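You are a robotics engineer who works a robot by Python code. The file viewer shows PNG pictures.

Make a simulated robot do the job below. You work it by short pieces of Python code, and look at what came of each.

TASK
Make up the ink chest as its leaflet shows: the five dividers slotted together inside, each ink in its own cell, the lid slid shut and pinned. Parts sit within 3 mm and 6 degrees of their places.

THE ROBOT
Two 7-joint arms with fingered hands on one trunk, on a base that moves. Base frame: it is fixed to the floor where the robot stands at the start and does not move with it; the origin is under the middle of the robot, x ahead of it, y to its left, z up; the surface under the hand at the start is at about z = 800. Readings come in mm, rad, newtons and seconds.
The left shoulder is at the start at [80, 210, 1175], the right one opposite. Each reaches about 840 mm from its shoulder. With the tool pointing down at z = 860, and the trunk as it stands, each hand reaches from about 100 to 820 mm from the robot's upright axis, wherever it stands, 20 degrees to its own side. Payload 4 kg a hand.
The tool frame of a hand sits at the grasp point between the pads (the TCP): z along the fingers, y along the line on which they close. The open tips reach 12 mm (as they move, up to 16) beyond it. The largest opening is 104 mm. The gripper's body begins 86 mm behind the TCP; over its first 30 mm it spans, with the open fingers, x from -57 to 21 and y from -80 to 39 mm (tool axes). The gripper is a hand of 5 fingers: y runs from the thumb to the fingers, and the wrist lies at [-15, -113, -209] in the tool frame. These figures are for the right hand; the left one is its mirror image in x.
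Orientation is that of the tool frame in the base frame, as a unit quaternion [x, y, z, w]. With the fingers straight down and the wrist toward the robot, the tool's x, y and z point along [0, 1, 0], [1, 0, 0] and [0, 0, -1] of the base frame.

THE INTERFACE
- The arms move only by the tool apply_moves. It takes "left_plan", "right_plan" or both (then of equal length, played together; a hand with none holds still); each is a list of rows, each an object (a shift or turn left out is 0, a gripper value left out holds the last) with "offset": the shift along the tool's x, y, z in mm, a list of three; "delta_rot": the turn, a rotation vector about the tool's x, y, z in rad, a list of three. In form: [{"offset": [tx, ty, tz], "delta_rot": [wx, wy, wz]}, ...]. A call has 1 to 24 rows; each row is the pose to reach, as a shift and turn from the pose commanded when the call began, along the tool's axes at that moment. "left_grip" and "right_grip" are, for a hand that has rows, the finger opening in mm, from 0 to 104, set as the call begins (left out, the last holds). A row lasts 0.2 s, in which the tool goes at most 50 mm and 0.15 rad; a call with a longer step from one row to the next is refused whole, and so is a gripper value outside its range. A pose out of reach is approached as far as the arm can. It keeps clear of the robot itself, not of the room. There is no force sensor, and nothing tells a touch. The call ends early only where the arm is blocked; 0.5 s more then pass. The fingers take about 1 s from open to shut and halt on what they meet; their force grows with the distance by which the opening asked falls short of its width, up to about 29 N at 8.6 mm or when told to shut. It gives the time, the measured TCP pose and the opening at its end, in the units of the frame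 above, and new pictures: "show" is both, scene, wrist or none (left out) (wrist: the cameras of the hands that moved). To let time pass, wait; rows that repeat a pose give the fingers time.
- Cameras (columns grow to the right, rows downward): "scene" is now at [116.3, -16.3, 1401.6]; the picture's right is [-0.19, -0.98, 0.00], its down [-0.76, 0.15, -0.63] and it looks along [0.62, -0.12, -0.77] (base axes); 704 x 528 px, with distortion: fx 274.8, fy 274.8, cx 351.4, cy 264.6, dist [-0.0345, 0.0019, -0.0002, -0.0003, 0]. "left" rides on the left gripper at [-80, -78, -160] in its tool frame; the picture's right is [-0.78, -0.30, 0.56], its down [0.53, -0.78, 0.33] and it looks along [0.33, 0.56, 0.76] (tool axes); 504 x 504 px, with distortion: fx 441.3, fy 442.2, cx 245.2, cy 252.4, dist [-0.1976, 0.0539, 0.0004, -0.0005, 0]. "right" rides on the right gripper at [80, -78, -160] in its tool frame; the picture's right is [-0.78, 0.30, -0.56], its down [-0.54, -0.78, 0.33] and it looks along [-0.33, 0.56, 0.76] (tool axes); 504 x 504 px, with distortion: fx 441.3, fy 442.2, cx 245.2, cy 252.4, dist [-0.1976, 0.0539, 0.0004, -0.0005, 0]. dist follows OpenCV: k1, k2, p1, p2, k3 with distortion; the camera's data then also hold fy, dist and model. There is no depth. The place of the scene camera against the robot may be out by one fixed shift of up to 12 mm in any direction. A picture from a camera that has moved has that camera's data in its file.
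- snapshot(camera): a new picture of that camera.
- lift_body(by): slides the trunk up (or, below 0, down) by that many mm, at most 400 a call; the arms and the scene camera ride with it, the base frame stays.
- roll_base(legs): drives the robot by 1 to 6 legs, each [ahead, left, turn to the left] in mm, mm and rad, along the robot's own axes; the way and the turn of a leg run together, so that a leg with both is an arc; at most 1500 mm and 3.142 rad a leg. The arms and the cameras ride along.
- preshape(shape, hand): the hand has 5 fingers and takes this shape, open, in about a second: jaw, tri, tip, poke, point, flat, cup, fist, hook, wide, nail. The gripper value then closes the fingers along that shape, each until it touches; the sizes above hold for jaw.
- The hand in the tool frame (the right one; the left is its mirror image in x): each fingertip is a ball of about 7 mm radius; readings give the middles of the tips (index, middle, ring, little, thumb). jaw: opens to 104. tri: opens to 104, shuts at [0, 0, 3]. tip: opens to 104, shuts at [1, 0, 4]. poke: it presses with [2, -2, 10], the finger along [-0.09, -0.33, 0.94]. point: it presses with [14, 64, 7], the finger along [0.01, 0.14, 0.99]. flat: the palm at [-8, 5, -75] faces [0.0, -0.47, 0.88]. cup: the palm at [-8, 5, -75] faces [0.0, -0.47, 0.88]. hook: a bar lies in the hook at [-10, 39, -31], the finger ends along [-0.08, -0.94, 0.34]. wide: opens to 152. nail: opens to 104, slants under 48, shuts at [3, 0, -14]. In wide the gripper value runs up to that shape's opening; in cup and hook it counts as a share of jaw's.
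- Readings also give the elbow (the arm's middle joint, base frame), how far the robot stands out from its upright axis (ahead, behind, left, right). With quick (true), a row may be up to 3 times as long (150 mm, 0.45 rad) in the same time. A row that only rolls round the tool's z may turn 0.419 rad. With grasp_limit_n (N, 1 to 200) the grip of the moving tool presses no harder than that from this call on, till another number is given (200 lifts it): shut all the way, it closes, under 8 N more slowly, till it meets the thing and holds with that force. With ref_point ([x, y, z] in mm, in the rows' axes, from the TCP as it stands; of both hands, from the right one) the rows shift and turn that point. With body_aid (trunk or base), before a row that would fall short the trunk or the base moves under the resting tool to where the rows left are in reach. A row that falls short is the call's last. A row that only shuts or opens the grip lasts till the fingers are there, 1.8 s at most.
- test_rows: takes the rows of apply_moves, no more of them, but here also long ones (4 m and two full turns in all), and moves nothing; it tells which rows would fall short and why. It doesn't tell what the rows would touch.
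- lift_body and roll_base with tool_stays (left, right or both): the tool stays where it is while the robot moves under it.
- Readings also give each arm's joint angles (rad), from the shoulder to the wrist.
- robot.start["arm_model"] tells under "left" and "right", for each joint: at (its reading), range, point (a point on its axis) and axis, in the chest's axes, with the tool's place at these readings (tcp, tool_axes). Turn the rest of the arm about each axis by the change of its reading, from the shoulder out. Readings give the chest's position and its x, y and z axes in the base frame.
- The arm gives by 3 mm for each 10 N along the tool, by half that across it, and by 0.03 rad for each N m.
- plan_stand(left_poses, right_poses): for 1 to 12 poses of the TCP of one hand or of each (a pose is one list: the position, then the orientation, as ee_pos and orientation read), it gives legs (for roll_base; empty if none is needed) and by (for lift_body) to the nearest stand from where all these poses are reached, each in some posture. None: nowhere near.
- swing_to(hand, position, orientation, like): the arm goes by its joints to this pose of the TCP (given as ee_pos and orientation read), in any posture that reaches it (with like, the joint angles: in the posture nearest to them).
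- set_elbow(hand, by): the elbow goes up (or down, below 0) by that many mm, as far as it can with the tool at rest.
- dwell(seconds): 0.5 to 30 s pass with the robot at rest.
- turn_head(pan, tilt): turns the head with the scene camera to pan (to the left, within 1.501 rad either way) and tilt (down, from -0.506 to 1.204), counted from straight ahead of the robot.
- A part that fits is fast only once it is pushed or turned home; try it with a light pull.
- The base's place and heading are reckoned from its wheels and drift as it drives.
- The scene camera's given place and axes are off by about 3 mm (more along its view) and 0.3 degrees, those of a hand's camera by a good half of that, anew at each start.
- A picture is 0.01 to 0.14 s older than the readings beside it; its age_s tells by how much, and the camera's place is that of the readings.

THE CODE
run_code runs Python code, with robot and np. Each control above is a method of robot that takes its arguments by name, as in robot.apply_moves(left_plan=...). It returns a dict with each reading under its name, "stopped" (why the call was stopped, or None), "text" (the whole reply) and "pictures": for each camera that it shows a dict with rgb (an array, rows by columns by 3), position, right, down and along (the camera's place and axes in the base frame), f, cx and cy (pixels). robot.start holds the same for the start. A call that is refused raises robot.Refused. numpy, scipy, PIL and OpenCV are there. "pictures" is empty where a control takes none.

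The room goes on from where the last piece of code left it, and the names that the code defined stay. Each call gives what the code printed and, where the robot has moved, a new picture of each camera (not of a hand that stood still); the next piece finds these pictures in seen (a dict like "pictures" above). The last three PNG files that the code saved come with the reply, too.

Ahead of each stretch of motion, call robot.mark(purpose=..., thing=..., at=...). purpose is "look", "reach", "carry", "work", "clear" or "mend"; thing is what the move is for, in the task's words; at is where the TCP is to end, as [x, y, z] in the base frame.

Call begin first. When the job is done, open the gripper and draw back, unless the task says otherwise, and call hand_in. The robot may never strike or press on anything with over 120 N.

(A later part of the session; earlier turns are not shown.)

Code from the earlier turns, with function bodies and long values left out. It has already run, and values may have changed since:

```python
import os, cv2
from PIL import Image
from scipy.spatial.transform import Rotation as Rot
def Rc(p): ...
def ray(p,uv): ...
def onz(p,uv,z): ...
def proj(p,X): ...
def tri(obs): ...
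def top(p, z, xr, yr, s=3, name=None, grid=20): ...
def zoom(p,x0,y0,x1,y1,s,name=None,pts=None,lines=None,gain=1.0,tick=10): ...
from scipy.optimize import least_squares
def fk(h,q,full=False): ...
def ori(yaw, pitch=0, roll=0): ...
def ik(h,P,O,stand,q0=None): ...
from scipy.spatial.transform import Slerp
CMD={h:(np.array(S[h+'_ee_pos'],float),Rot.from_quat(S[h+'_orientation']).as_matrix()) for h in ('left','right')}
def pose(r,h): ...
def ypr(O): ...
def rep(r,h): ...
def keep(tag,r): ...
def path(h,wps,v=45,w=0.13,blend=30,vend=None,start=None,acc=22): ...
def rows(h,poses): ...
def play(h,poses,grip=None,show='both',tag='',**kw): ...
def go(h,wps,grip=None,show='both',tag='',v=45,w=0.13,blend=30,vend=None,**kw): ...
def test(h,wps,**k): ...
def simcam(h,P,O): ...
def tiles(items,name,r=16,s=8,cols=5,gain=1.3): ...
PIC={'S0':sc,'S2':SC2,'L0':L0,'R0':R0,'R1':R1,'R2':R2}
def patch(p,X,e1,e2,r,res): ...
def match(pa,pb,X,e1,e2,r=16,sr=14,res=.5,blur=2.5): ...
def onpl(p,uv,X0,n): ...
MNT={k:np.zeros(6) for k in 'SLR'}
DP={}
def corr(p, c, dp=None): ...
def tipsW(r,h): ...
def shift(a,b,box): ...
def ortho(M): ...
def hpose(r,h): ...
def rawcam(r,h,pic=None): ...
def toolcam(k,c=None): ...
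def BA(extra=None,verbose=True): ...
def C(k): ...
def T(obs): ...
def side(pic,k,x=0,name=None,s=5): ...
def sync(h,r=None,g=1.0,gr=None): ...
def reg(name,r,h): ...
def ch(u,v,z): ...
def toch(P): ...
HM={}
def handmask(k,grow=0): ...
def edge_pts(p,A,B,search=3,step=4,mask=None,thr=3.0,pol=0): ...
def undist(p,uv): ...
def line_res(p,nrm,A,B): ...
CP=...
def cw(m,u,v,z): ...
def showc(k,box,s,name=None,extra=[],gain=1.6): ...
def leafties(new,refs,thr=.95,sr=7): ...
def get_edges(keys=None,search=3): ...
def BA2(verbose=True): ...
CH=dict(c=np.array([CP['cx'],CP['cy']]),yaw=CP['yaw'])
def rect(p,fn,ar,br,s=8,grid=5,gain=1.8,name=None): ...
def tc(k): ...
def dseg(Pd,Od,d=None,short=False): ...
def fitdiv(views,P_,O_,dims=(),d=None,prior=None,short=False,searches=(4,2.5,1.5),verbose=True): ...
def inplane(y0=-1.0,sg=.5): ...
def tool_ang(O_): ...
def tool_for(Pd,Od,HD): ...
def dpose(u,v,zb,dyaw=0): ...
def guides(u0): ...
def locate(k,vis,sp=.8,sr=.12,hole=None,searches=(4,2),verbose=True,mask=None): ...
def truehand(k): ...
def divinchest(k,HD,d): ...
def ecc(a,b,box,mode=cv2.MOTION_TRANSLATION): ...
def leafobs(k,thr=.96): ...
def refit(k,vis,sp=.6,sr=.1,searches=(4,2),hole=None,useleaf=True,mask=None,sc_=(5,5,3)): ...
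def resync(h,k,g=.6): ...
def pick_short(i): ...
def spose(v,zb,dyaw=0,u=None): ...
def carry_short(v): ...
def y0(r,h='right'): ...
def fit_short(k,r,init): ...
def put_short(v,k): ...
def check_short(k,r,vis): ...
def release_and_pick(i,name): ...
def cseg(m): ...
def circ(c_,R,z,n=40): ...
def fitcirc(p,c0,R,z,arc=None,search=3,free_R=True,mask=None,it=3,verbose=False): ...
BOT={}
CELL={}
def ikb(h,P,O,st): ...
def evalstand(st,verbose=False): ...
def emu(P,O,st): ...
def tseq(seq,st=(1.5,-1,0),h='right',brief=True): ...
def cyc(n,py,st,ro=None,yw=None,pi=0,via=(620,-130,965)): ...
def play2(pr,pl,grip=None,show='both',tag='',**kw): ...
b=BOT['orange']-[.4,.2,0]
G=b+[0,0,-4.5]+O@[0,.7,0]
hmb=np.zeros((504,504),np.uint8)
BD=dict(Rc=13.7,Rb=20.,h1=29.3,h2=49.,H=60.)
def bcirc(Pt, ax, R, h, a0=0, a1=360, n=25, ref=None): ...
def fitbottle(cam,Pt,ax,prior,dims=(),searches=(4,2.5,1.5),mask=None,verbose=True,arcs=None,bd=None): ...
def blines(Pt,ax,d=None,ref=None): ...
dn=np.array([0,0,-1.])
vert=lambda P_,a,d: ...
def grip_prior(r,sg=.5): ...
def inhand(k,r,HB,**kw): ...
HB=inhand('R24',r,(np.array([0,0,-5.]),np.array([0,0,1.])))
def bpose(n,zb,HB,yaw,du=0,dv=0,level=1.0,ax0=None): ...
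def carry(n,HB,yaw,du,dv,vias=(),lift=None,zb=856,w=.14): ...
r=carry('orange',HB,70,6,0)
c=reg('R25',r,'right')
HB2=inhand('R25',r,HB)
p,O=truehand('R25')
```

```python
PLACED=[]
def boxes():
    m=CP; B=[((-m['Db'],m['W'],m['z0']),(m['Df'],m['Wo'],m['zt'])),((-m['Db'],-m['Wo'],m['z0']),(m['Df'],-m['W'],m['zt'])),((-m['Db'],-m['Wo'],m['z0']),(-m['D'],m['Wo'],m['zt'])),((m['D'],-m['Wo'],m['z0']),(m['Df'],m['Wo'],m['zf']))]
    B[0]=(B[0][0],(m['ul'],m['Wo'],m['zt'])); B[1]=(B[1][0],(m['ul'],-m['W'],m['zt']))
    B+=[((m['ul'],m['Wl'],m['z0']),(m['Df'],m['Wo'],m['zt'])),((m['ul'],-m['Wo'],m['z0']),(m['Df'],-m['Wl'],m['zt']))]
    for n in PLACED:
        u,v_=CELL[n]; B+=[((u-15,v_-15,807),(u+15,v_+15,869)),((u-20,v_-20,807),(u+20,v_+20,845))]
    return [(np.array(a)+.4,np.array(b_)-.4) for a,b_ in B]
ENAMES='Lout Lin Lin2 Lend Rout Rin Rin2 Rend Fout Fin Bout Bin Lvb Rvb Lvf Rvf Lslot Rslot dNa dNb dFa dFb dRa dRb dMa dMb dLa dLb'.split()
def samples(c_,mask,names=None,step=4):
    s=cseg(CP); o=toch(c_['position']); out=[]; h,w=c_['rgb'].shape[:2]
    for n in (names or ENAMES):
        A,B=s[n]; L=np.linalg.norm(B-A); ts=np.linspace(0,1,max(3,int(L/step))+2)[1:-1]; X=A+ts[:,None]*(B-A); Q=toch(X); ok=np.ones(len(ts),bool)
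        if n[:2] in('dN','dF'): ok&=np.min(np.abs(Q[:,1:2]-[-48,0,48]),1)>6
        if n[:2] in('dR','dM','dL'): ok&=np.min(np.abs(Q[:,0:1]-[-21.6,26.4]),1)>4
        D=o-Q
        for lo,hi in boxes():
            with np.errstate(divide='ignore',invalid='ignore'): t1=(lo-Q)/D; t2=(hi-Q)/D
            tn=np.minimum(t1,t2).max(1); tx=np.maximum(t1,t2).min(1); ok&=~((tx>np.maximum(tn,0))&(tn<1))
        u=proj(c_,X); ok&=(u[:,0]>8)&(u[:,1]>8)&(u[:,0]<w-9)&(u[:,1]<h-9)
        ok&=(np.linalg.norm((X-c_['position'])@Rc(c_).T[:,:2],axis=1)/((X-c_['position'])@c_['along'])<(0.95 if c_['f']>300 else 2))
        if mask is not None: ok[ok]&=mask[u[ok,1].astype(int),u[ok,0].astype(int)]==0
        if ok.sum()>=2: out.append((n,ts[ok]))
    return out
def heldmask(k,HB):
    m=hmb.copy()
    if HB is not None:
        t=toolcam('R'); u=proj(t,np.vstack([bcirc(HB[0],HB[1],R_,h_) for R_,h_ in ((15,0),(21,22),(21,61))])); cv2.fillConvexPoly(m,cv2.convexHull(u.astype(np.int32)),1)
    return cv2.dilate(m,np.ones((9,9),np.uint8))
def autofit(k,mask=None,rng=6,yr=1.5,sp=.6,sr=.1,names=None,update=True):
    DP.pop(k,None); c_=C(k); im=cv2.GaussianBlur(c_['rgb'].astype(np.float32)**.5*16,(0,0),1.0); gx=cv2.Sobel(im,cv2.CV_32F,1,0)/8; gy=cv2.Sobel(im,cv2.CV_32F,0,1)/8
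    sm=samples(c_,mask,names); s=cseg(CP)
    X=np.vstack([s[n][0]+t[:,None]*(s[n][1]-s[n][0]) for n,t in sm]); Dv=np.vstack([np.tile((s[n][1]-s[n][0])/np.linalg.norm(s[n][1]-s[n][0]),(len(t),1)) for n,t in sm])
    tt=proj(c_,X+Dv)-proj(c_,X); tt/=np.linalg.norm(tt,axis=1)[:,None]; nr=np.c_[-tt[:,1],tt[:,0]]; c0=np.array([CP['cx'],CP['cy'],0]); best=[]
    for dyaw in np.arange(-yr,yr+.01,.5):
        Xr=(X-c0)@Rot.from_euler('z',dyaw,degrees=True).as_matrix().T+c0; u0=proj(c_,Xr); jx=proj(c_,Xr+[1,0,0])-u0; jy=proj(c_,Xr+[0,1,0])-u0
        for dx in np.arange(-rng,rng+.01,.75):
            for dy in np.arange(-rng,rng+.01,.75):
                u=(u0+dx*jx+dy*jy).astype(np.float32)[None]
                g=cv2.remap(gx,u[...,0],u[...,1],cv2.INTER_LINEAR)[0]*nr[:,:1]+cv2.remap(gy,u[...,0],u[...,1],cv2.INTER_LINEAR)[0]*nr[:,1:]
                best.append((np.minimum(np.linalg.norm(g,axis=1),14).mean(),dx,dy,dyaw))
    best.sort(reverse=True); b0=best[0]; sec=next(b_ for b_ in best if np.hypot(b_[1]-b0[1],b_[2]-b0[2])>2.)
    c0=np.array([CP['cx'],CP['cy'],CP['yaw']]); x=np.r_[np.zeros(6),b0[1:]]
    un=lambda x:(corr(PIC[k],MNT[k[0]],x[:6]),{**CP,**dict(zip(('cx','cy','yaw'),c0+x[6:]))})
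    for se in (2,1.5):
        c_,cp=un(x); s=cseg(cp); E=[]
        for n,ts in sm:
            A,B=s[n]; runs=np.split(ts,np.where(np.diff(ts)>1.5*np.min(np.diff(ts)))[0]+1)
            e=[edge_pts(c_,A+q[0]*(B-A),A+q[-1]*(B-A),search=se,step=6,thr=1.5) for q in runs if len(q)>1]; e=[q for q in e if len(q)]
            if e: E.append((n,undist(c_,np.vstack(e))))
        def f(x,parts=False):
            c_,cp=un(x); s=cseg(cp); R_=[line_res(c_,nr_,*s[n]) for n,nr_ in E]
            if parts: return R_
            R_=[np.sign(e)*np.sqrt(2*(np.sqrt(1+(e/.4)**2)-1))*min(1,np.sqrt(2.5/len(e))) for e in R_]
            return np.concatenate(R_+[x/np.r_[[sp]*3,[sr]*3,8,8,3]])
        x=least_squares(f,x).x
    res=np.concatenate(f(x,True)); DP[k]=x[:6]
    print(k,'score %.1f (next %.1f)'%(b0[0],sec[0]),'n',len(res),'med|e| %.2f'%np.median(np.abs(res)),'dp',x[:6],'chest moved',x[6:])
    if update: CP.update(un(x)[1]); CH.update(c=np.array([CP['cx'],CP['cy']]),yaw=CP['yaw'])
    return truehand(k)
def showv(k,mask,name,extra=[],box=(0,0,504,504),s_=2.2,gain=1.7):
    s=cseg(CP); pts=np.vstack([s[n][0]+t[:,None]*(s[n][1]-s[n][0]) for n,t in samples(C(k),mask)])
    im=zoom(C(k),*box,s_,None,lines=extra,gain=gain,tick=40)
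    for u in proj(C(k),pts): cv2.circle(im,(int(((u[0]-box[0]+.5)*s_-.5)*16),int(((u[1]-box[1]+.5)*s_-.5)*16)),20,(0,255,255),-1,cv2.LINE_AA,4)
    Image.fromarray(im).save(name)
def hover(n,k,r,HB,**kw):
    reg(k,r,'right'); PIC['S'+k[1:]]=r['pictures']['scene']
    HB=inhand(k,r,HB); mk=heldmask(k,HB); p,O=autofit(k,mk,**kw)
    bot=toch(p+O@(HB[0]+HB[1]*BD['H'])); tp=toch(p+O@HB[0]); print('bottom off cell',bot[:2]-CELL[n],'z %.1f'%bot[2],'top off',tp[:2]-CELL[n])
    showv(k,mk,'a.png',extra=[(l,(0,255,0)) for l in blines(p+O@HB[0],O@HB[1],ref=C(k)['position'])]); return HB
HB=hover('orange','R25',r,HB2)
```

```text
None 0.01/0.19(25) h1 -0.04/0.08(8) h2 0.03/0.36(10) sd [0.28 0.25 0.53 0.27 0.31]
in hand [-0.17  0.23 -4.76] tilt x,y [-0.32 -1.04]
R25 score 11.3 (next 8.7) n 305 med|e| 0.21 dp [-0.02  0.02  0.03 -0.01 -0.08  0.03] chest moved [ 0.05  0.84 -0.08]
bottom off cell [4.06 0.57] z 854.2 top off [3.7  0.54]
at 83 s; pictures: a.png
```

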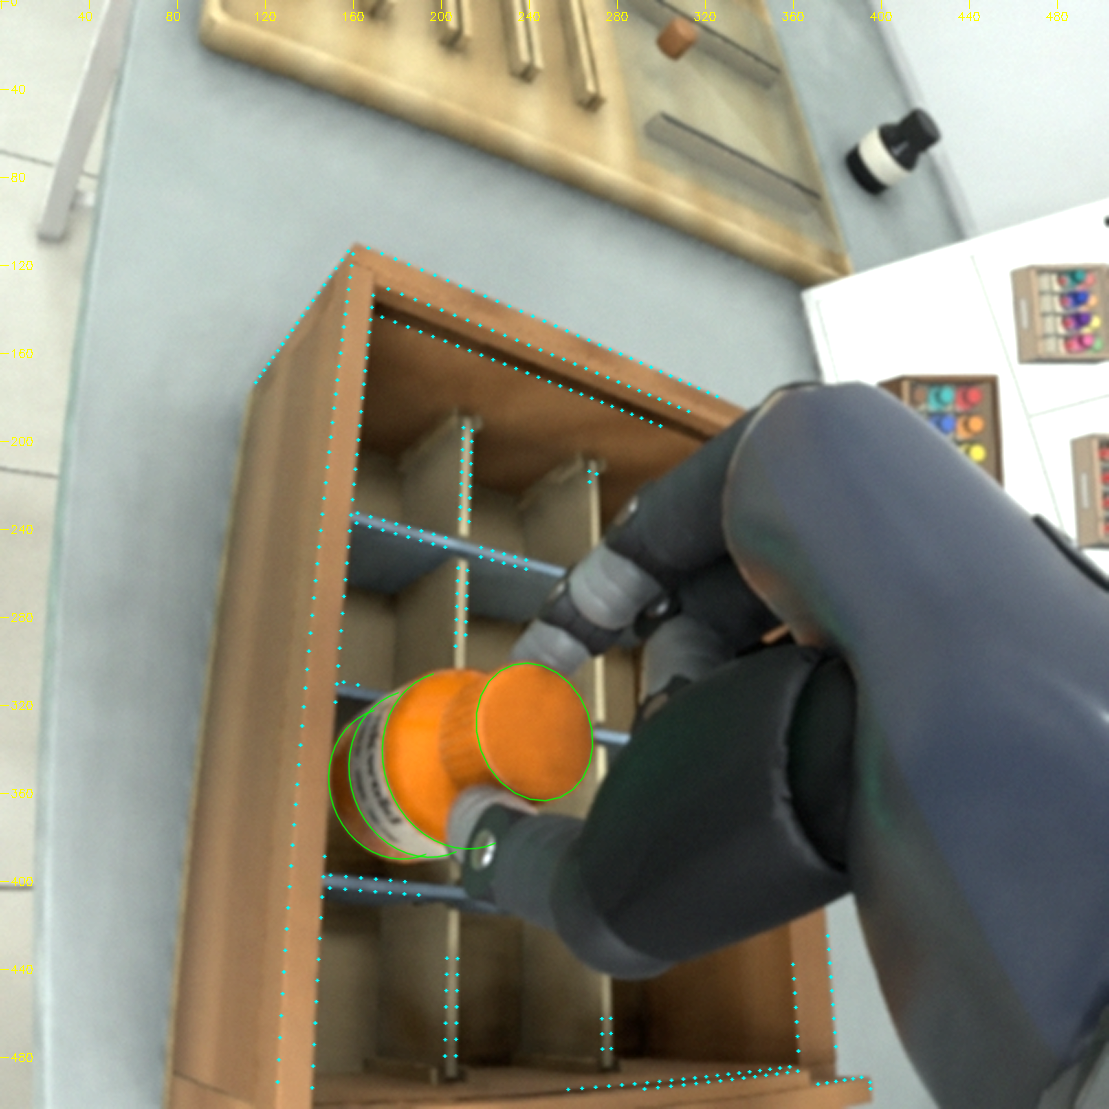

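```python
BD['H']=62.5
def setdown(n,k,HB,yaw,zb=806.6,du=0,dv=0,g=.7):
    resync('right',k,g)
    robot.mark(purpose='carry',thing=n+' ink',at=bpose(n,zb,HB,yaw,du,dv)[0].tolist())
    r=go('right',[bpose(n,850,HB,yaw,du,dv)+(6,),bpose(n,838,HB,yaw,du*.5,dv*.5)+(8,),bpose(n,zb,HB,yaw,du,dv)+(13,)],blend=[1.5,3],tag='set '+n,vend=3)
    return r
r=setdown('orange','R25',HB,70)
HB=hover('orange','R26',r,HB)
```

```text
t=84.4 right pos [ 432.2 -456.9  864.3] ypr [61.4   0.97  0.37] err [ 0.1  -1.74 -0.04] gap 24.9 stopped None
None -0.01/0.29(26) h1 0.08/0.42(5) sd [0.32 0.28 0.58 0.72 0.69]
in hand [-0.47  0.32 -4.57] tilt x,y [-1.24 -0.67]
R26 score 11.1 (next 9.2) n 267 med|e| 0.21 dp [-0.07  0.04  0.1   0.06 -0.08  0.08] chest moved [-0.06 -0.64  0.16]
bottom off cell [ 1.23 -0.64] z 806.1 top off [ 0.3  -0.76]
at 84 s; pictures: scene, right, a.png
```

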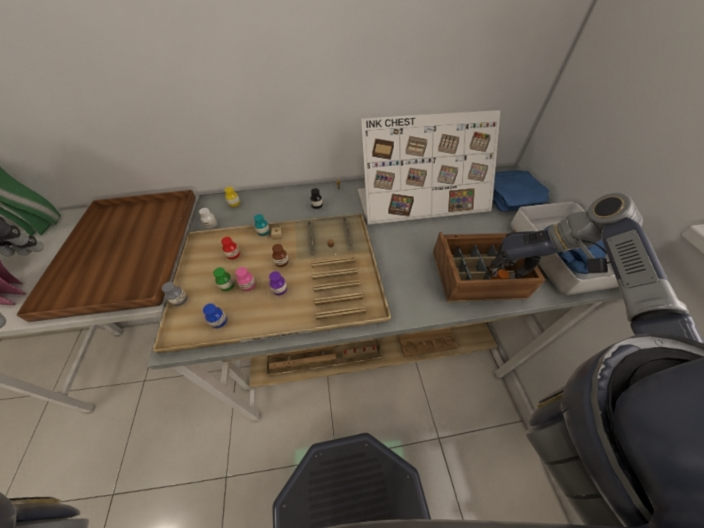

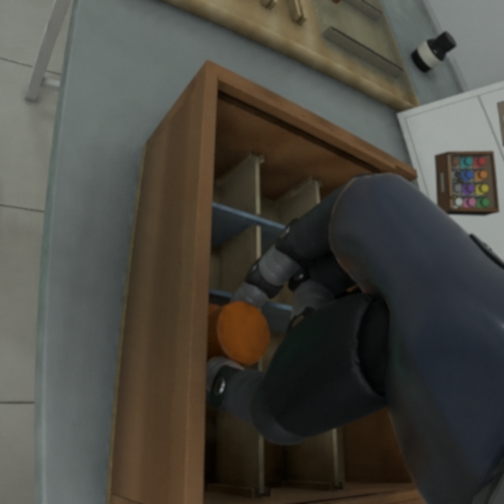

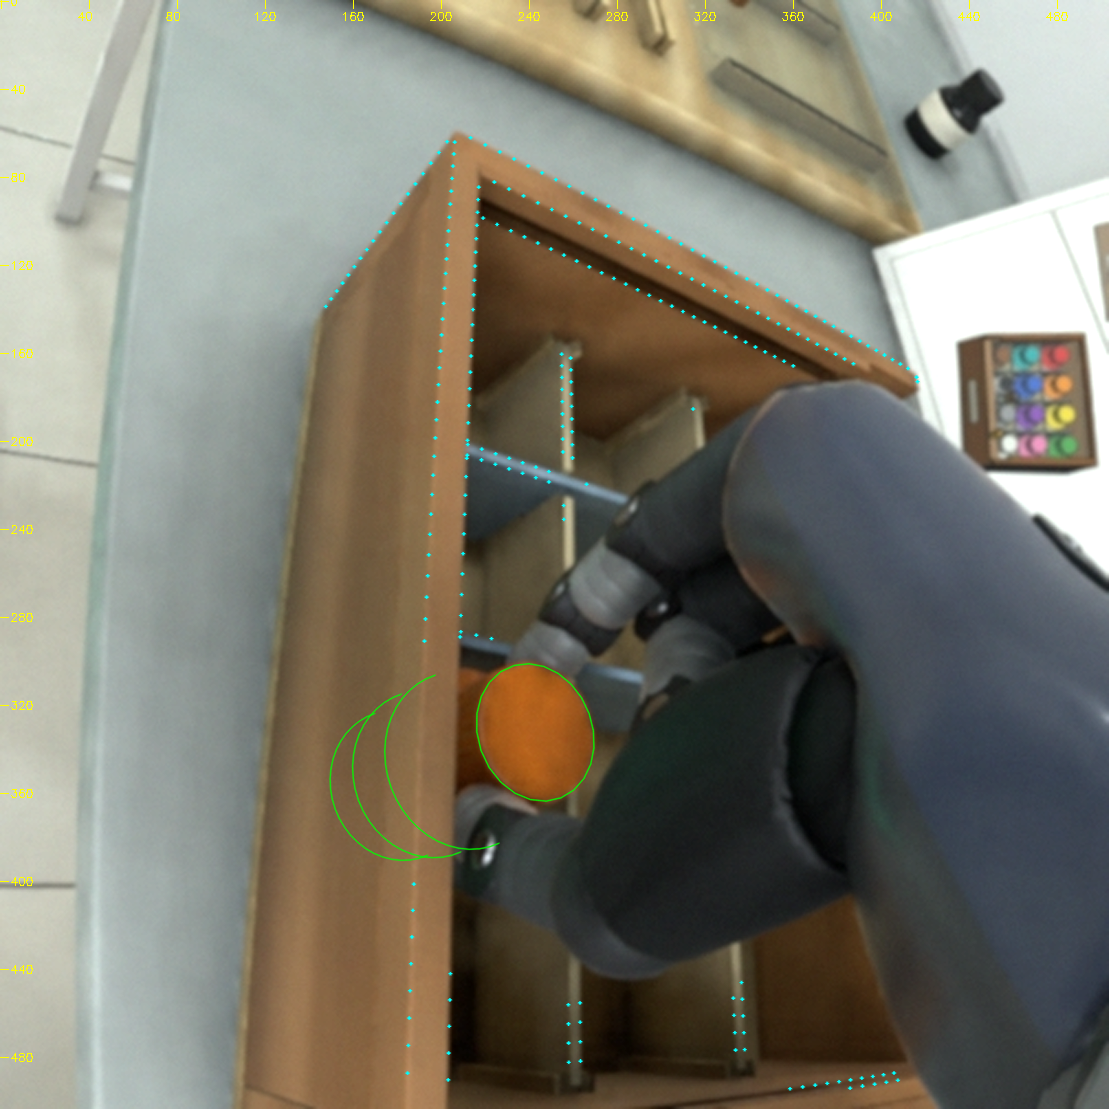

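```python
zoom(PIC['R25'],190,170,400,460,4,'a.png',gain=2.2,tick=10)
p,O=truehand('R25')
zoom(C('S25'),485,205,575,290,12,'b.png',gain=2.2,pts=[p+O@np.array(t) for t in r['right_fingertips']])
```

```text
at 84 s; pictures: a.png, b.png
```

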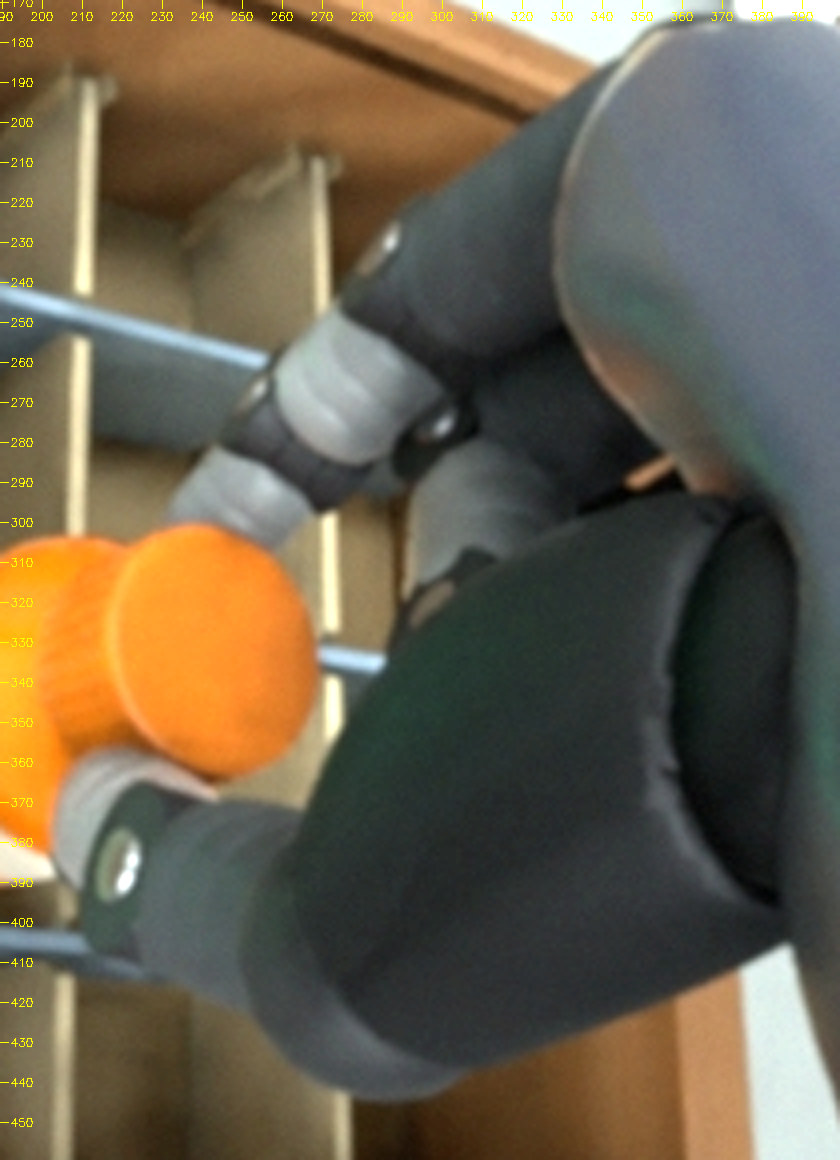

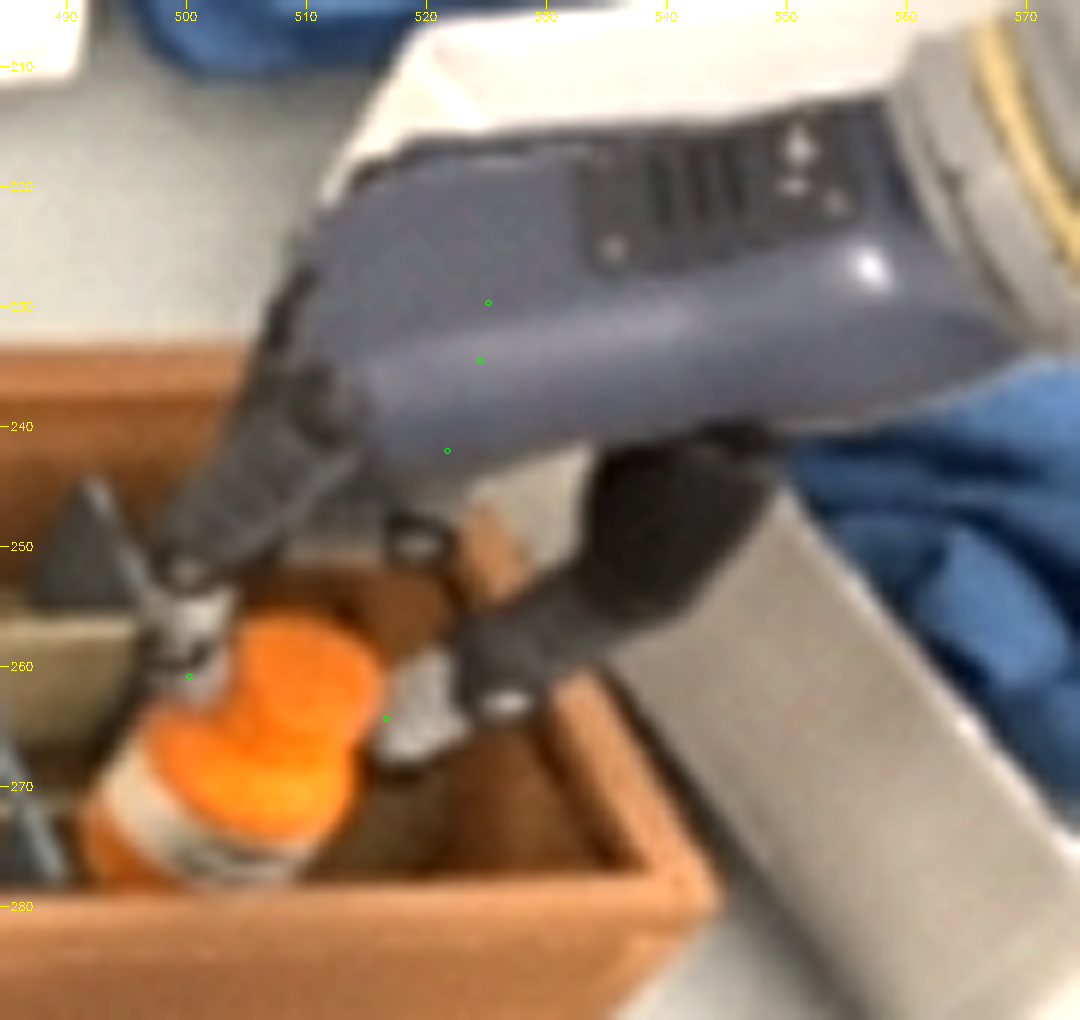

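```python
q=toolcam('R')
for nm,uv,x in [('thumb IP',(233,390),0),('thumb MCP',(287,404),1),('index DIP',(264,279),0),('index PIP',(295,247),2.5),('mid PIP',(312,284),-9),('mid DIP',(311,329),-9)]:
    X=onpl(q,uv,np.array([x,0,0.]),np.array([1,0,0.])); print(nm,X,'mm/px',np.linalg.norm(X-q['position'])/441)
def capsules(gap=25):
    d=(gap-25)/2
    th=[((0,-18.3-d,2.5),8),((0,-30-d*.9,-15.5),9.7),((1,-37.5-d*.65,-48),13),((4,-30-d*.2,-85),17)]
    ix=[((0,18.6+d,3.6),7),((0,27.5+d,-7.5),8),((2.5,37+d*.9,-29),8.7),((8,27,-72),12)]
    md=[((-8.5,-2,-53),7.5),((-9,7,-40),8),((-9,31,-33),9),((-9,27,-75),12)]
    rg=[((-25,-6,-60),7),((-25,1,-46),7.5),((-26,22,-39),8.5),((-26,25,-78),11)]
    lt=[((-37,-6,-65),6.5),((-39,0,-54),7),((-42,16,-50),8),((-45,20,-82),11)]
    pa=[((12,0,-95),13),((-46,0,-97),13),((-46,-35,-118),13),((10,-35,-118),15)]
    cam=[((80,-78,-160),17),((90,-95,-182),30)]; wr=[((-15,-70,-152),42),((-15,-113,-209),52)]
    out=[]
    for ch_ in (th,ix,md,rg,lt,pa,cam,wr):
        for (a,ra),(b_,rb) in zip(ch_[:-1],ch_[1:]):
            for t in np.linspace(0,1,8): out.append(np.r_[np.array(a)*(1-t)+np.array(b_)*t,ra*(1-t)+rb*t])
    return np.array(out)
def sdbox(Q,lo,hi):
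    d=np.maximum(np.array(lo)-Q,Q-np.array(hi)); return np.linalg.norm(np.maximum(d,0),axis=1)+np.minimum(d.max(1),0)
def sdcyl(Q,c_,R,z0,z1):
    d=np.c_[np.linalg.norm(Q[:,:2]-c_[:2],axis=1)-R,np.maximum(z0-Q[:,2],Q[:,2]-z1)]; return np.linalg.norm(np.maximum(d,0),axis=1)+np.minimum(d.max(1),0)
def sdchest(Q,placed):
    m=CP; D=[sdbox(Q,*b_) for b_ in [((-79,94.5,800),(63,105.5,885.4)),((-79,-105.5,800),(63,-94.5,885.4)),((-79,98.6,800),(88.5,105.5,885.4)),((-79,-105.5,800),(88.5,-98.6,885.4)),((-79,-105,800),(-72.3,105,885.4)),((-79,-105,800),(-68.1,105,874)),((72.7,-105,800),(88.5,105,874)),((-79,-105,800),(88,105,847)),((-79,94.5,800),(88.5,105,874)),((-79,-105,800),(88.5,-94.5,874))]]
    for n in placed: D+=[sdcyl(Q,np.array(CELL[n]),15.5,840,869.5)]
    return np.min(D,0)
def clear(n,yaw,roll,placed,depth=7,up=0,gap=31,du=0,dv=0,pitch=0,detail=False):
    O=ori(yaw,pitch,roll); c_=capsules(gap); P_=np.array([CELL[n][0]+du,CELL[n][1]+dv,869.3-depth+up])-O@[0,0,3]
    d=sdchest(P_+c_[:,:3]@O.T,placed)-c_[:,3]
    return (d.min(),['thumb','index','mid','ring','little','palm','cam','wrist'][min(d.argmin()//24,6) if d.argmin()<152 else 7]) if detail else d.min()
ims=[]
for k,box,s_ in (('R25',(190,170,400,460),3.5),('S25',(485,205,575,290),11.95)):
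    c_=C(k); im=zoom(c_,*box,s_,gain=2.2)
    for x in capsules()[:120:4]:
        X=p+O@x[:3]; u=proj(c_,X); cv2.circle(im,(int((u[0]-box[0]+.5)*s_),int((u[1]-box[1]+.5)*s_)),int(x[3]*c_['f']/((X-c_['position'])@c_['along'])*s_),(0,255,0),1)
    ims.append(im[:1015])
Image.fromarray(np.hstack(ims)).save('a.png')
ORDER=['orange','green','yellow','red','pink','purple','blue','teal','white','gray','black','brown']
for n,yaws,sg in (('green',range(20,75,5),1),('red',range(-75,-15,5),-1),('white',range(-80,-10,5),1),('brown',range(10,80,5),-1)):
    pl=ORDER[:ORDER.index(n)]; u,v_=CELL[n]
    for ro in (0,20,30,40):
        for up in (0,4,8):
            b_=max((clear(n,y_,ro*sg,pl,5,up,30,-1.5*np.sign(u),-1.5*np.sign(v_),detail=True),y_) for y_ in yaws); print(n,ro*sg,'up',up,'%.1f %s yaw %d'%(b_[0][0],b_[0][1],b_[1]),end=' | ')
        print()
```

```text
thumb IP [  0.   -27.66 -12.71] mm/px 0.39770955746475056
thumb MCP [  1.   -36.49 -50.51] mm/px 0.3212582694665623
index DIP [ 0.   27.04 -7.62] mm/px 0.4577631527348208
index PIP [  2.5   34.32 -29.96] mm/px 0.42791337734214063
mid PIP [ -9.    21.34 -32.51] mm/px 0.4190024571622438
mid DIP [ -9.    -1.68 -39.33] mm/px 0.38226033911429774
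green 0 up 0 -7.0 index yaw 40 | green 0 up 4 -5.9 thumb yaw 40 | green 0 up 8 -4.5 index yaw 40 | 
green 20 up 0 -3.7 thumb yaw 40 | green 20 up 4 -2.3 thumb yaw 40 | green 20 up 8 -1.0 thumb yaw 40 | 
green 30 up 0 -2.2 index yaw 45 | green 30 up 4 -1.6 thumb yaw 40 | green 30 up 8 -0.5 thumb yaw 40 | 
green 40 up 0 -0.4 index yaw 45 | green 40 up 4 -0.4 index yaw 45 | green 40 up 8 -0.2 thumb yaw 40 | 
red 0 up 0 -6.7 thumb yaw -40 | red 0 up 4 -5.9 thumb yaw -40 | red 0 up 8 -3.9 index yaw -40 | 
red -20 up 0 -2.9 index yaw -45 | red -20 up 4 -2.3 thumb yaw -40 | red -20 up 8 -1.0 thumb yaw -40 | 
red -30 up 0 -1.5 index yaw -45 | red -30 up 4 -1.5 index yaw -45 | red -30 up 8 -0.5 thumb yaw -40 | 
red -40 up 0 -0.4 index yaw -45 | red -40 up 4 -0.4 index yaw -45 | red -40 up 8 -0.2 thumb yaw -40 | 
white 0 up 0 -6.9 thumb yaw -40 | white 0 up 4 -5.6 index yaw -35 | white 0 up 8 -3.2 index yaw -35 | 
white 20 up 0 -4.1 thumb yaw -45 | white 20 up 4 -3.2 index yaw -40 | white 20 up 8 -1.4 index yaw -40 | 
white 30 up 0 -2.0 thumb yaw -45 | white 30 up 4 -2.0 thumb yaw -45 | white 30 up 8 -1.1 index yaw -40 | 
white 40 up 0 -0.6 index yaw -45 | white 40 up 4 -0.3 index yaw -45 | white 40 up 8 -0.0 thumb yaw -45 | 
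brown 0 up 0 -6.9 index yaw 40 | brown 0 up 4 -5.6 index yaw 35 | brown 0 up 8 -3.2 index yaw 35 | 
brown -20 up 0 -4.0 thumb yaw 45 | brown -20 up 4 -3.2 index yaw 40 | brown -20 up 8 -1.4 index yaw 40 | 
brown -30 up 0 -2.0 thumb yaw 45 | brown -30 up 4 -2.0 thumb yaw 45 | brown -30 up 8 -1.1 index yaw 40 | 
brown -40 up 0 -0.6 index yaw 45 | brown -40 up 4 -0.3 index yaw 45 | brown -40 up 8 -0.0 thumb yaw 45 |
at 84 s; pictures: a.png
```

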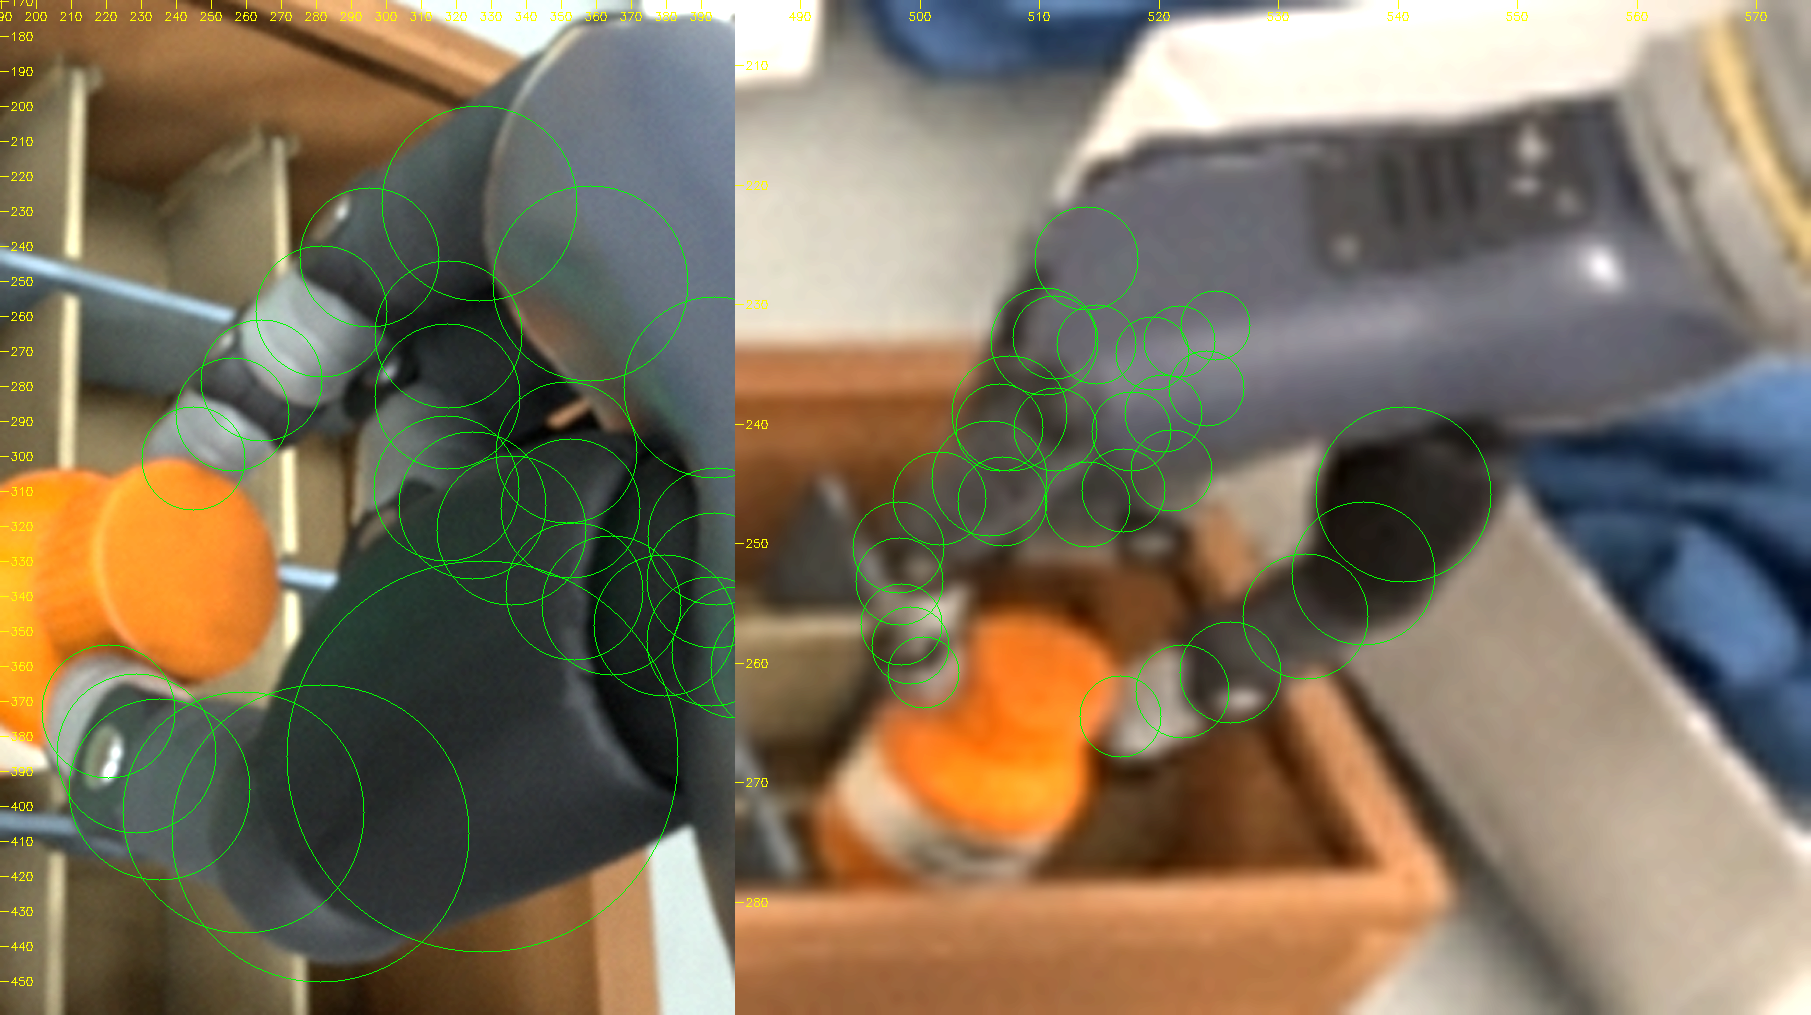

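```python
def capsules(gap=25):
    d=(gap-25)/2
    th=[((0,-18.3-d,2.5),8),((0,-29-d*.9,-14.5),9.7),((1,-37-d*.65,-49),13),((4,-30-d*.2,-85),17)]
    ix=[((0,18.6+d,3.6),7),((0,27.2+d,-7.5),8),((2.5,35+d*.9,-29.5),9),((8,25,-72),12)]
    md=[((-8.5,-2,-53),7.5),((-9,0,-39),8),((-9,24,-32),9),((-9,25,-75),12)]
    rg=[((-25,-6,-60),7),((-25,-2,-46),7.5),((-26,20,-39),8.5),((-26,23,-78),11)]
    lt=[((-37,-6,-65),6.5),((-39,-2,-54),7),((-42,16,-50),8),((-45,20,-82),11)]
    pa=[((12,0,-95),13),((-46,0,-97),13),((-46,-35,-118),13),((10,-35,-118),15)]
    cam=[((80,-78,-160),17),((90,-95,-182),30)]; wr=[((-15,-70,-152),42),((-15,-113,-209),52)]
    out=[]
    for ch_ in (th,ix,md,rg,lt,pa,cam,wr):
        for (a,ra),(b_,rb) in zip(ch_[:-1],ch_[1:]):
            for t in np.linspace(0,1,8): out.append(np.r_[np.array(a)*(1-t)+np.array(b_)*t,ra*(1-t)+rb*t])
    return np.array(out)
def pickclear(n,P_,O,gap=40):
    c_=capsules(gap); Q=P_+c_[:,:3]@O.T
    D=[sdcyl(Q,BOT[m],14,800,BOT[m][2])-c_[:,3] for m in BOT if m!=n and m not in PLACED]+[sdcyl(Q,BOT[m],20,800,BOT[m][2]-20)-c_[:,3] for m in BOT if m!=n and m not in PLACED]
    D.append(WALL(Q)-c_[:,3]); return float(np.min(D))
WALL=lambda Q:(984+0.035*(Q[:,1]+80))-Q[:,0]
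def gpose(n,yaw,roll=0,depth=8,pitch=0):
    O=ori(yaw,pitch,roll); return BOT[n]-[0,0,depth]-O@[0,-.2,3],O
def letgo_reach(prev,n,yaw,roll=0,depth=8,vias=(),open0=34,stop=0,pitch=0,w=.14,top=None,gap=40,out=(0,0)):
    G,O=gpose(n,yaw,roll,depth,pitch); p0,O0=CMD['right']; zc=top or 925
    wps=[p0+[0,0,22],np.r_[p0[:2]+out,zc]]+[np.r_[v_,zc+5] for v_ in vias]+[np.r_[G[:2],zc]]
    Ls=np.cumsum([0]+[np.linalg.norm((b_-a_)[:2]) for a_,b_ in zip(wps[1:-1],wps[2:])]); sl=Slerp([0,1],Rot.from_matrix([O0,O]))
    W_=[(wps[0],O0,16),(wps[1],O0)]+[(q,sl(min(1,l/Ls[-1])).as_matrix()) for q,l in zip(wps[2:],Ls[1:])]+[(G+[0,0,stop],O,18)]
    t=robot.test_rows(right_plan=rows('right',[x[:2] for x in W_]+[(G,O)]))['text'].split('\n')[0]
    print('clearance at pick %.1f'%pickclear(n,G,O,gap))
    if 'every row' not in t: print('NOT MOVED:',t); return None
    if prev:
        robot.mark(purpose='clear',thing=prev+' ink',at=wps[1].tolist())
        play('right',[(p0,O0)],grip=open0,show=None)
        if prev not in PLACED: PLACED.append(prev)
    ps=path('right',W_,w=w,blend=[8,20]+[70]*len(vias)+[22])
    k=next(i for i,x in enumerate(ps) if x[0][2]>p0[2]+32)
    robot.mark(purpose='reach',thing=n+' ink',at=G.tolist())
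    return play('right',ps,grip=open0 if gap is None else None,tag='reach '+n) if gap==open0 else play_open(ps,k,gap,n)
def play_open(ps,k,gap,n):
    # the fingers open to the approach width once the hand is well clear: split where the call would have to split anyway
    m=max(k+1,len(ps)//2)
    play('right',ps[:m],show=None); return play('right',ps[m:],grip=gap,tag='reach '+n)
for gap in (34,38):
    print(gap,clear('orange',70,0,[],8,gap=gap,detail=True))
for y_ in (0,15,30): print(y_,pickclear('green',*gpose('green',y_,35,5.5)))
for y_ in (35,40,45): print([clear('green',y_,ro,['orange'],5.5,0,g_,1,-1,detail=True) for ro in (35,38) for g_ in (25,30)])
```

```text
34 (np.float64(2.4778745220726535), 'thumb')
38 (np.float64(1.8656179621863433), 'thumb')
0 9.82507827407534
15 14.315866415626243
30 10.209428840738296
[(np.float64(-3.12726956975515), 'thumb'), (np.float64(-4.8448706502103605), 'thumb'), (np.float64(-2.9196566430360518), 'thumb'), (np.float64(-4.70507685796501), 'thumb')]
[(np.float64(-1.162467117580503), 'thumb'), (np.float64(-2.838303895854743), 'thumb'), (np.float64(-0.8718469709428032), 'thumb'), (np.float64(-2.580593730387906), 'thumb')]
[(np.float64(0.5252833222886153), 'index'), (np.float64(-1.2424836306777536), 'index'), (np.float64(0.8377487949658331), 'index'), (np.float64(-0.9300181580005358), 'index')]
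at 84 s; pictures: none, as the robot has not moved
```

```python
NK=[26]
def newpic(r):
    NK[0]+=1; k='R%d'%NK[0]; reg(k,r,'right'); PIC['S%d'%NK[0]]=r['pictures']['scene']; return k
def letgo_reach(prev,n,yaw,roll=0,depth=8,vias=(),open0=38,stop=24,pitch=0,w=.14,top=925,gap=38,out=(0,0)):
    G,O=gpose(n,yaw,roll,depth,pitch); p0,O0=CMD['right']; zc=top
    wps=[p0+[0,0,24],np.r_[p0[:2]+out,zc]]+[np.r_[v_,zc+5] for v_ in vias]+[np.r_[G[:2],zc-5]]
    Ls=np.cumsum([0]+[np.linalg.norm((b_-a_)[:2]) for a_,b_ in zip(wps[1:-1],wps[2:])]); sl=Slerp([0,1],Rot.from_matrix([O0,O]))
    W_=[(wps[0],O0,16),(wps[1],O0)]+[(q,sl(min(1,l/Ls[-1])).as_matrix()) for q,l in zip(wps[2:],Ls[1:])]+[(G+[0,0,stop],O,25)]
    if p0[2]>zc-25: W_=W_[2:]
    t=robot.test_rows(right_plan=rows('right',[x[:2] for x in W_]+[(G,O)]))['text'].split('\n')[0]
    print('clearance at pick %.1f'%pickclear(n,G,O,gap))
    if 'every row' not in t: print('NOT MOVED:',t); return None
    bl=([8,18]+[70]*len(vias)+[18])[-(len(W_)-1):]
    if prev:
        robot.mark(purpose='clear',thing=prev+' ink',at=wps[1].tolist())
        play('right',[(p0,O0)],grip=open0,show=None)
        if prev not in PLACED: PLACED.append(prev)
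    ps=path('right',W_,w=w,blend=bl)
    if open0!=gap and prev:
        m=max(next(i for i,x in enumerate(ps) if x[0][2]>p0[2]+32)+1,len(ps)-24)
        play('right',ps[:m],show=None); ps=ps[m:]
    robot.mark(purpose='reach',thing=n+' ink',at=G.tolist())
    return play('right',ps,grip=gap,tag='reach '+n)
hmo=np.zeros((504,504),np.uint8); cv2.fillPoly(hmo,[np.array([(504,235),(400,170),(345,170),(330,185),(285,205),(245,250),(231,283),(240,304),(268,300),(272,340),(258,380),(235,382),(210,372),(190,392),(198,430),(250,445),(275,460),(310,455),(383,415),(400,455),(420,504),(504,504)],np.int32)],1)
def findcap(k,n,rng=14,mask=None):
    # coarse search for the cap's rim, then a circle fit
    c_=C(k); mask=hmo if mask is None else mask; z=BOT[n][2]
    im=cv2.GaussianBlur(c_['rgb'].astype(np.float32),(0,0),1.0); gx=cv2.Sobel(im,cv2.CV_32F,1,0)/8; gy=cv2.Sobel(im,cv2.CV_32F,0,1)/8
    X=circ(BOT[n],13.7,z,41)[:-1]; u0=proj(c_,X); tt=np.roll(u0,-1,0)-np.roll(u0,1,0); tt/=np.linalg.norm(tt,axis=1)[:,None]; nr=np.c_[-tt[:,1],tt[:,0]]
    jx=proj(c_,X+[1,0,0])-u0; jy=proj(c_,X+[0,1,0])-u0; best=[]
    for dx in np.arange(-rng,rng+.01,.5):
        for dy in np.arange(-rng,rng+.01,.5):
            u=(u0+dx*jx+dy*jy).astype(np.float32)[None]; ok=mask[np.clip(u[0,:,1].astype(int),0,503),np.clip(u[0,:,0].astype(int),0,503)]==0
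            g=cv2.remap(gx,u[...,0],u[...,1],cv2.INTER_LINEAR)[0]*nr[:,:1]+cv2.remap(gy,u[...,0],u[...,1],cv2.INTER_LINEAR)[0]*nr[:,1:]
            best.append(((np.minimum(np.linalg.norm(g,axis=1),3)*ok).sum()/40,dx,dy))
    b0=max(best); P0_=BOT[n]+[b0[1],b0[2],0]
    cc,R_,e=fitcirc(c_,P0_,13.7,z,search=2,free_R=False,mask=mask)
    print(n,'cap at',cc,'moved',cc-BOT[n][:2],'score %.2f res %.2f'%(b0[0],e))
    zoom(c_,90,200,350,460,3.5,'b.png',lines=blines(np.r_[cc,z],dn,ref=c_['position']),gain=1.5,tick=40)
    return np.r_[cc,z],b0[0],e
sync('right',g=.5,gr=.3)
r=letgo_reach('orange','green',15,36,5.5,vias=[(520,-120)])
k=newpic(r); cap=findcap(k,'green')
```

```text
clearance at pick 13.5
t=85.9 right pos [ 432.1 -456.9  864.8] ypr [61.4   0.97  0.37] err [-0.05 -0.87  0.48] gap 39.3 stopped None
t=90.5 right pos [574.1 223.3 890.9] ypr [15.02  0.34 35.95] err [0.65 0.45 2.67] gap 39.8 stopped None
green cap at [573.46 224.51] moved [0.66 0.01] score 3.00 res 0.05
at 91 s; pictures: scene, right, b.png
```

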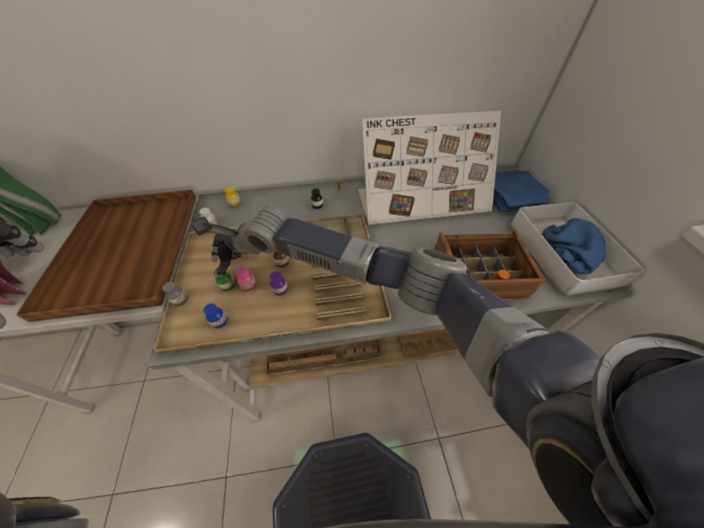

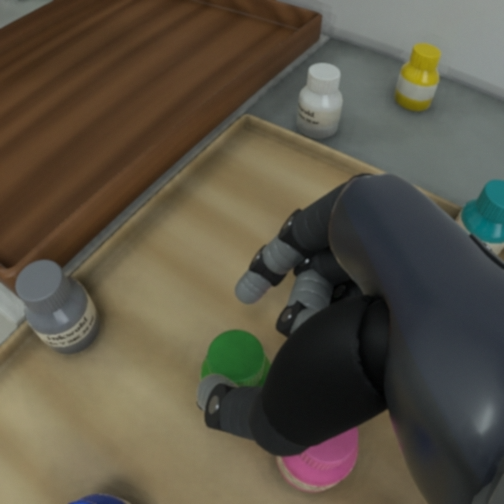

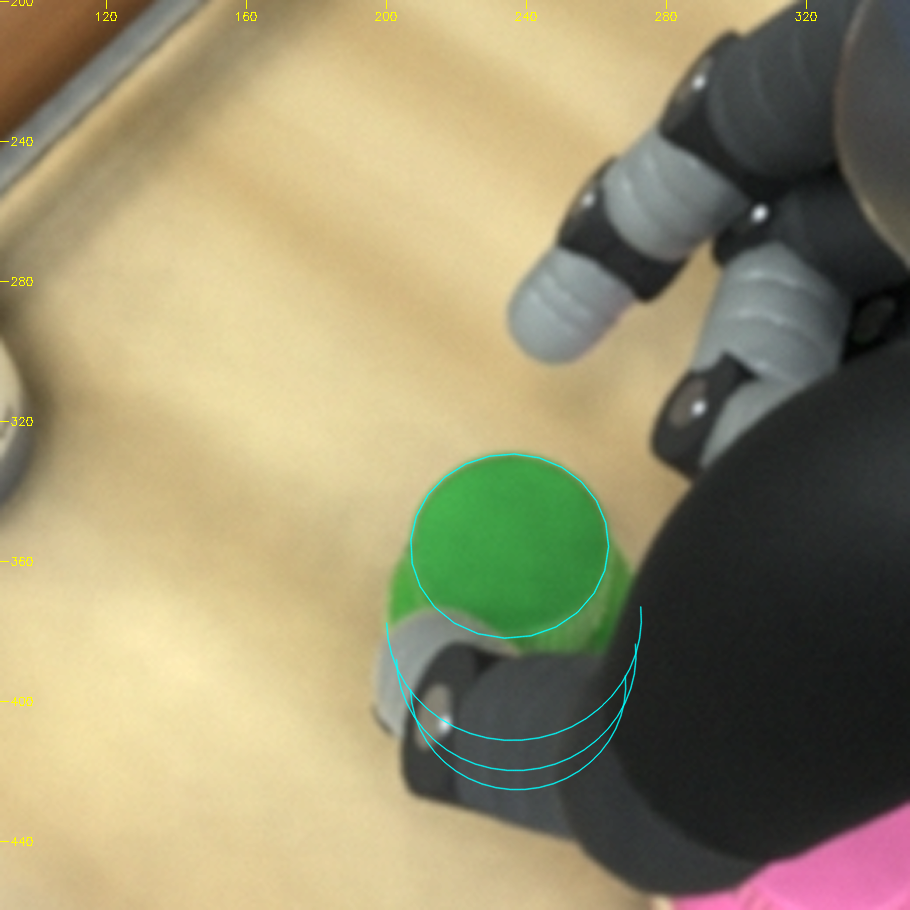

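```python
def grasp(n,cap,yaw,roll=0,depth=8,pitch=0,limit=12):
    BOT[n]=cap[0]; sync('right',g=.75,gr=.4)
    G,O=gpose(n,yaw,roll,depth,pitch)
    robot.mark(purpose='reach',thing=n+' ink',at=G.tolist())
    go('right',[(G,O,14)],show=None)
    r=play('right',[CMD['right']],grip=0,tag='grasp '+n,grasp_limit_n=limit); k=newpic(r); print(r['right_fingertips'])
    p,O=truehand(k); HB=(O.T@(BOT[n]-p),O.T@dn)
    a0=HB[1]; pr0=grip_prior(r)
    o=fitbottle(tc(k),HB[0],HB[1],lambda P_,a,d:pr0(P_,a,d)+list((a-a0)/.02)+[((P_-HB[0])@a0)/.7]); print('expected',HB[0],HB[1],'fit',o[0],o[1])
    zoom(tc(k),110,220,340,440,4,'b.png',lines=blines(o[0],o[1],ref=toolcam('R')['position']),gain=1.6,tick=40)
    return r,k,o[:2]
r,k,HB=grasp('green',cap,15,36,5.5)
```

```text
t=92.3 right pos [575.3 222.  865. ] ypr [15.02  0.34 35.95] err [ 1.19 -0.86  0.77] gap 39.8 stopped None
t=94.0 right pos [575.4 222.  864.8] ypr [15.02  0.34 35.95] err [ 1.29 -0.86  0.57] gap 24.5 stopped None
[[1.0, 17.1, 3.9], [-8.8, -3.1, -53.2], [-24.7, -6.8, -61.1], [-36.2, -7.5, -67.7], [0.4, -20.5, 2.0]]
None -0.04/0.17(27) sd [0.25 0.26 0.49 0.96 0.94]
expected [ 3.84 -1.21 -0.32] [-0.59 -0.01  0.81] fit [ 3.52 -1.67 -0.48] [-0.59 -0.01  0.81]
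at 94 s; pictures: scene, right, b.png
```

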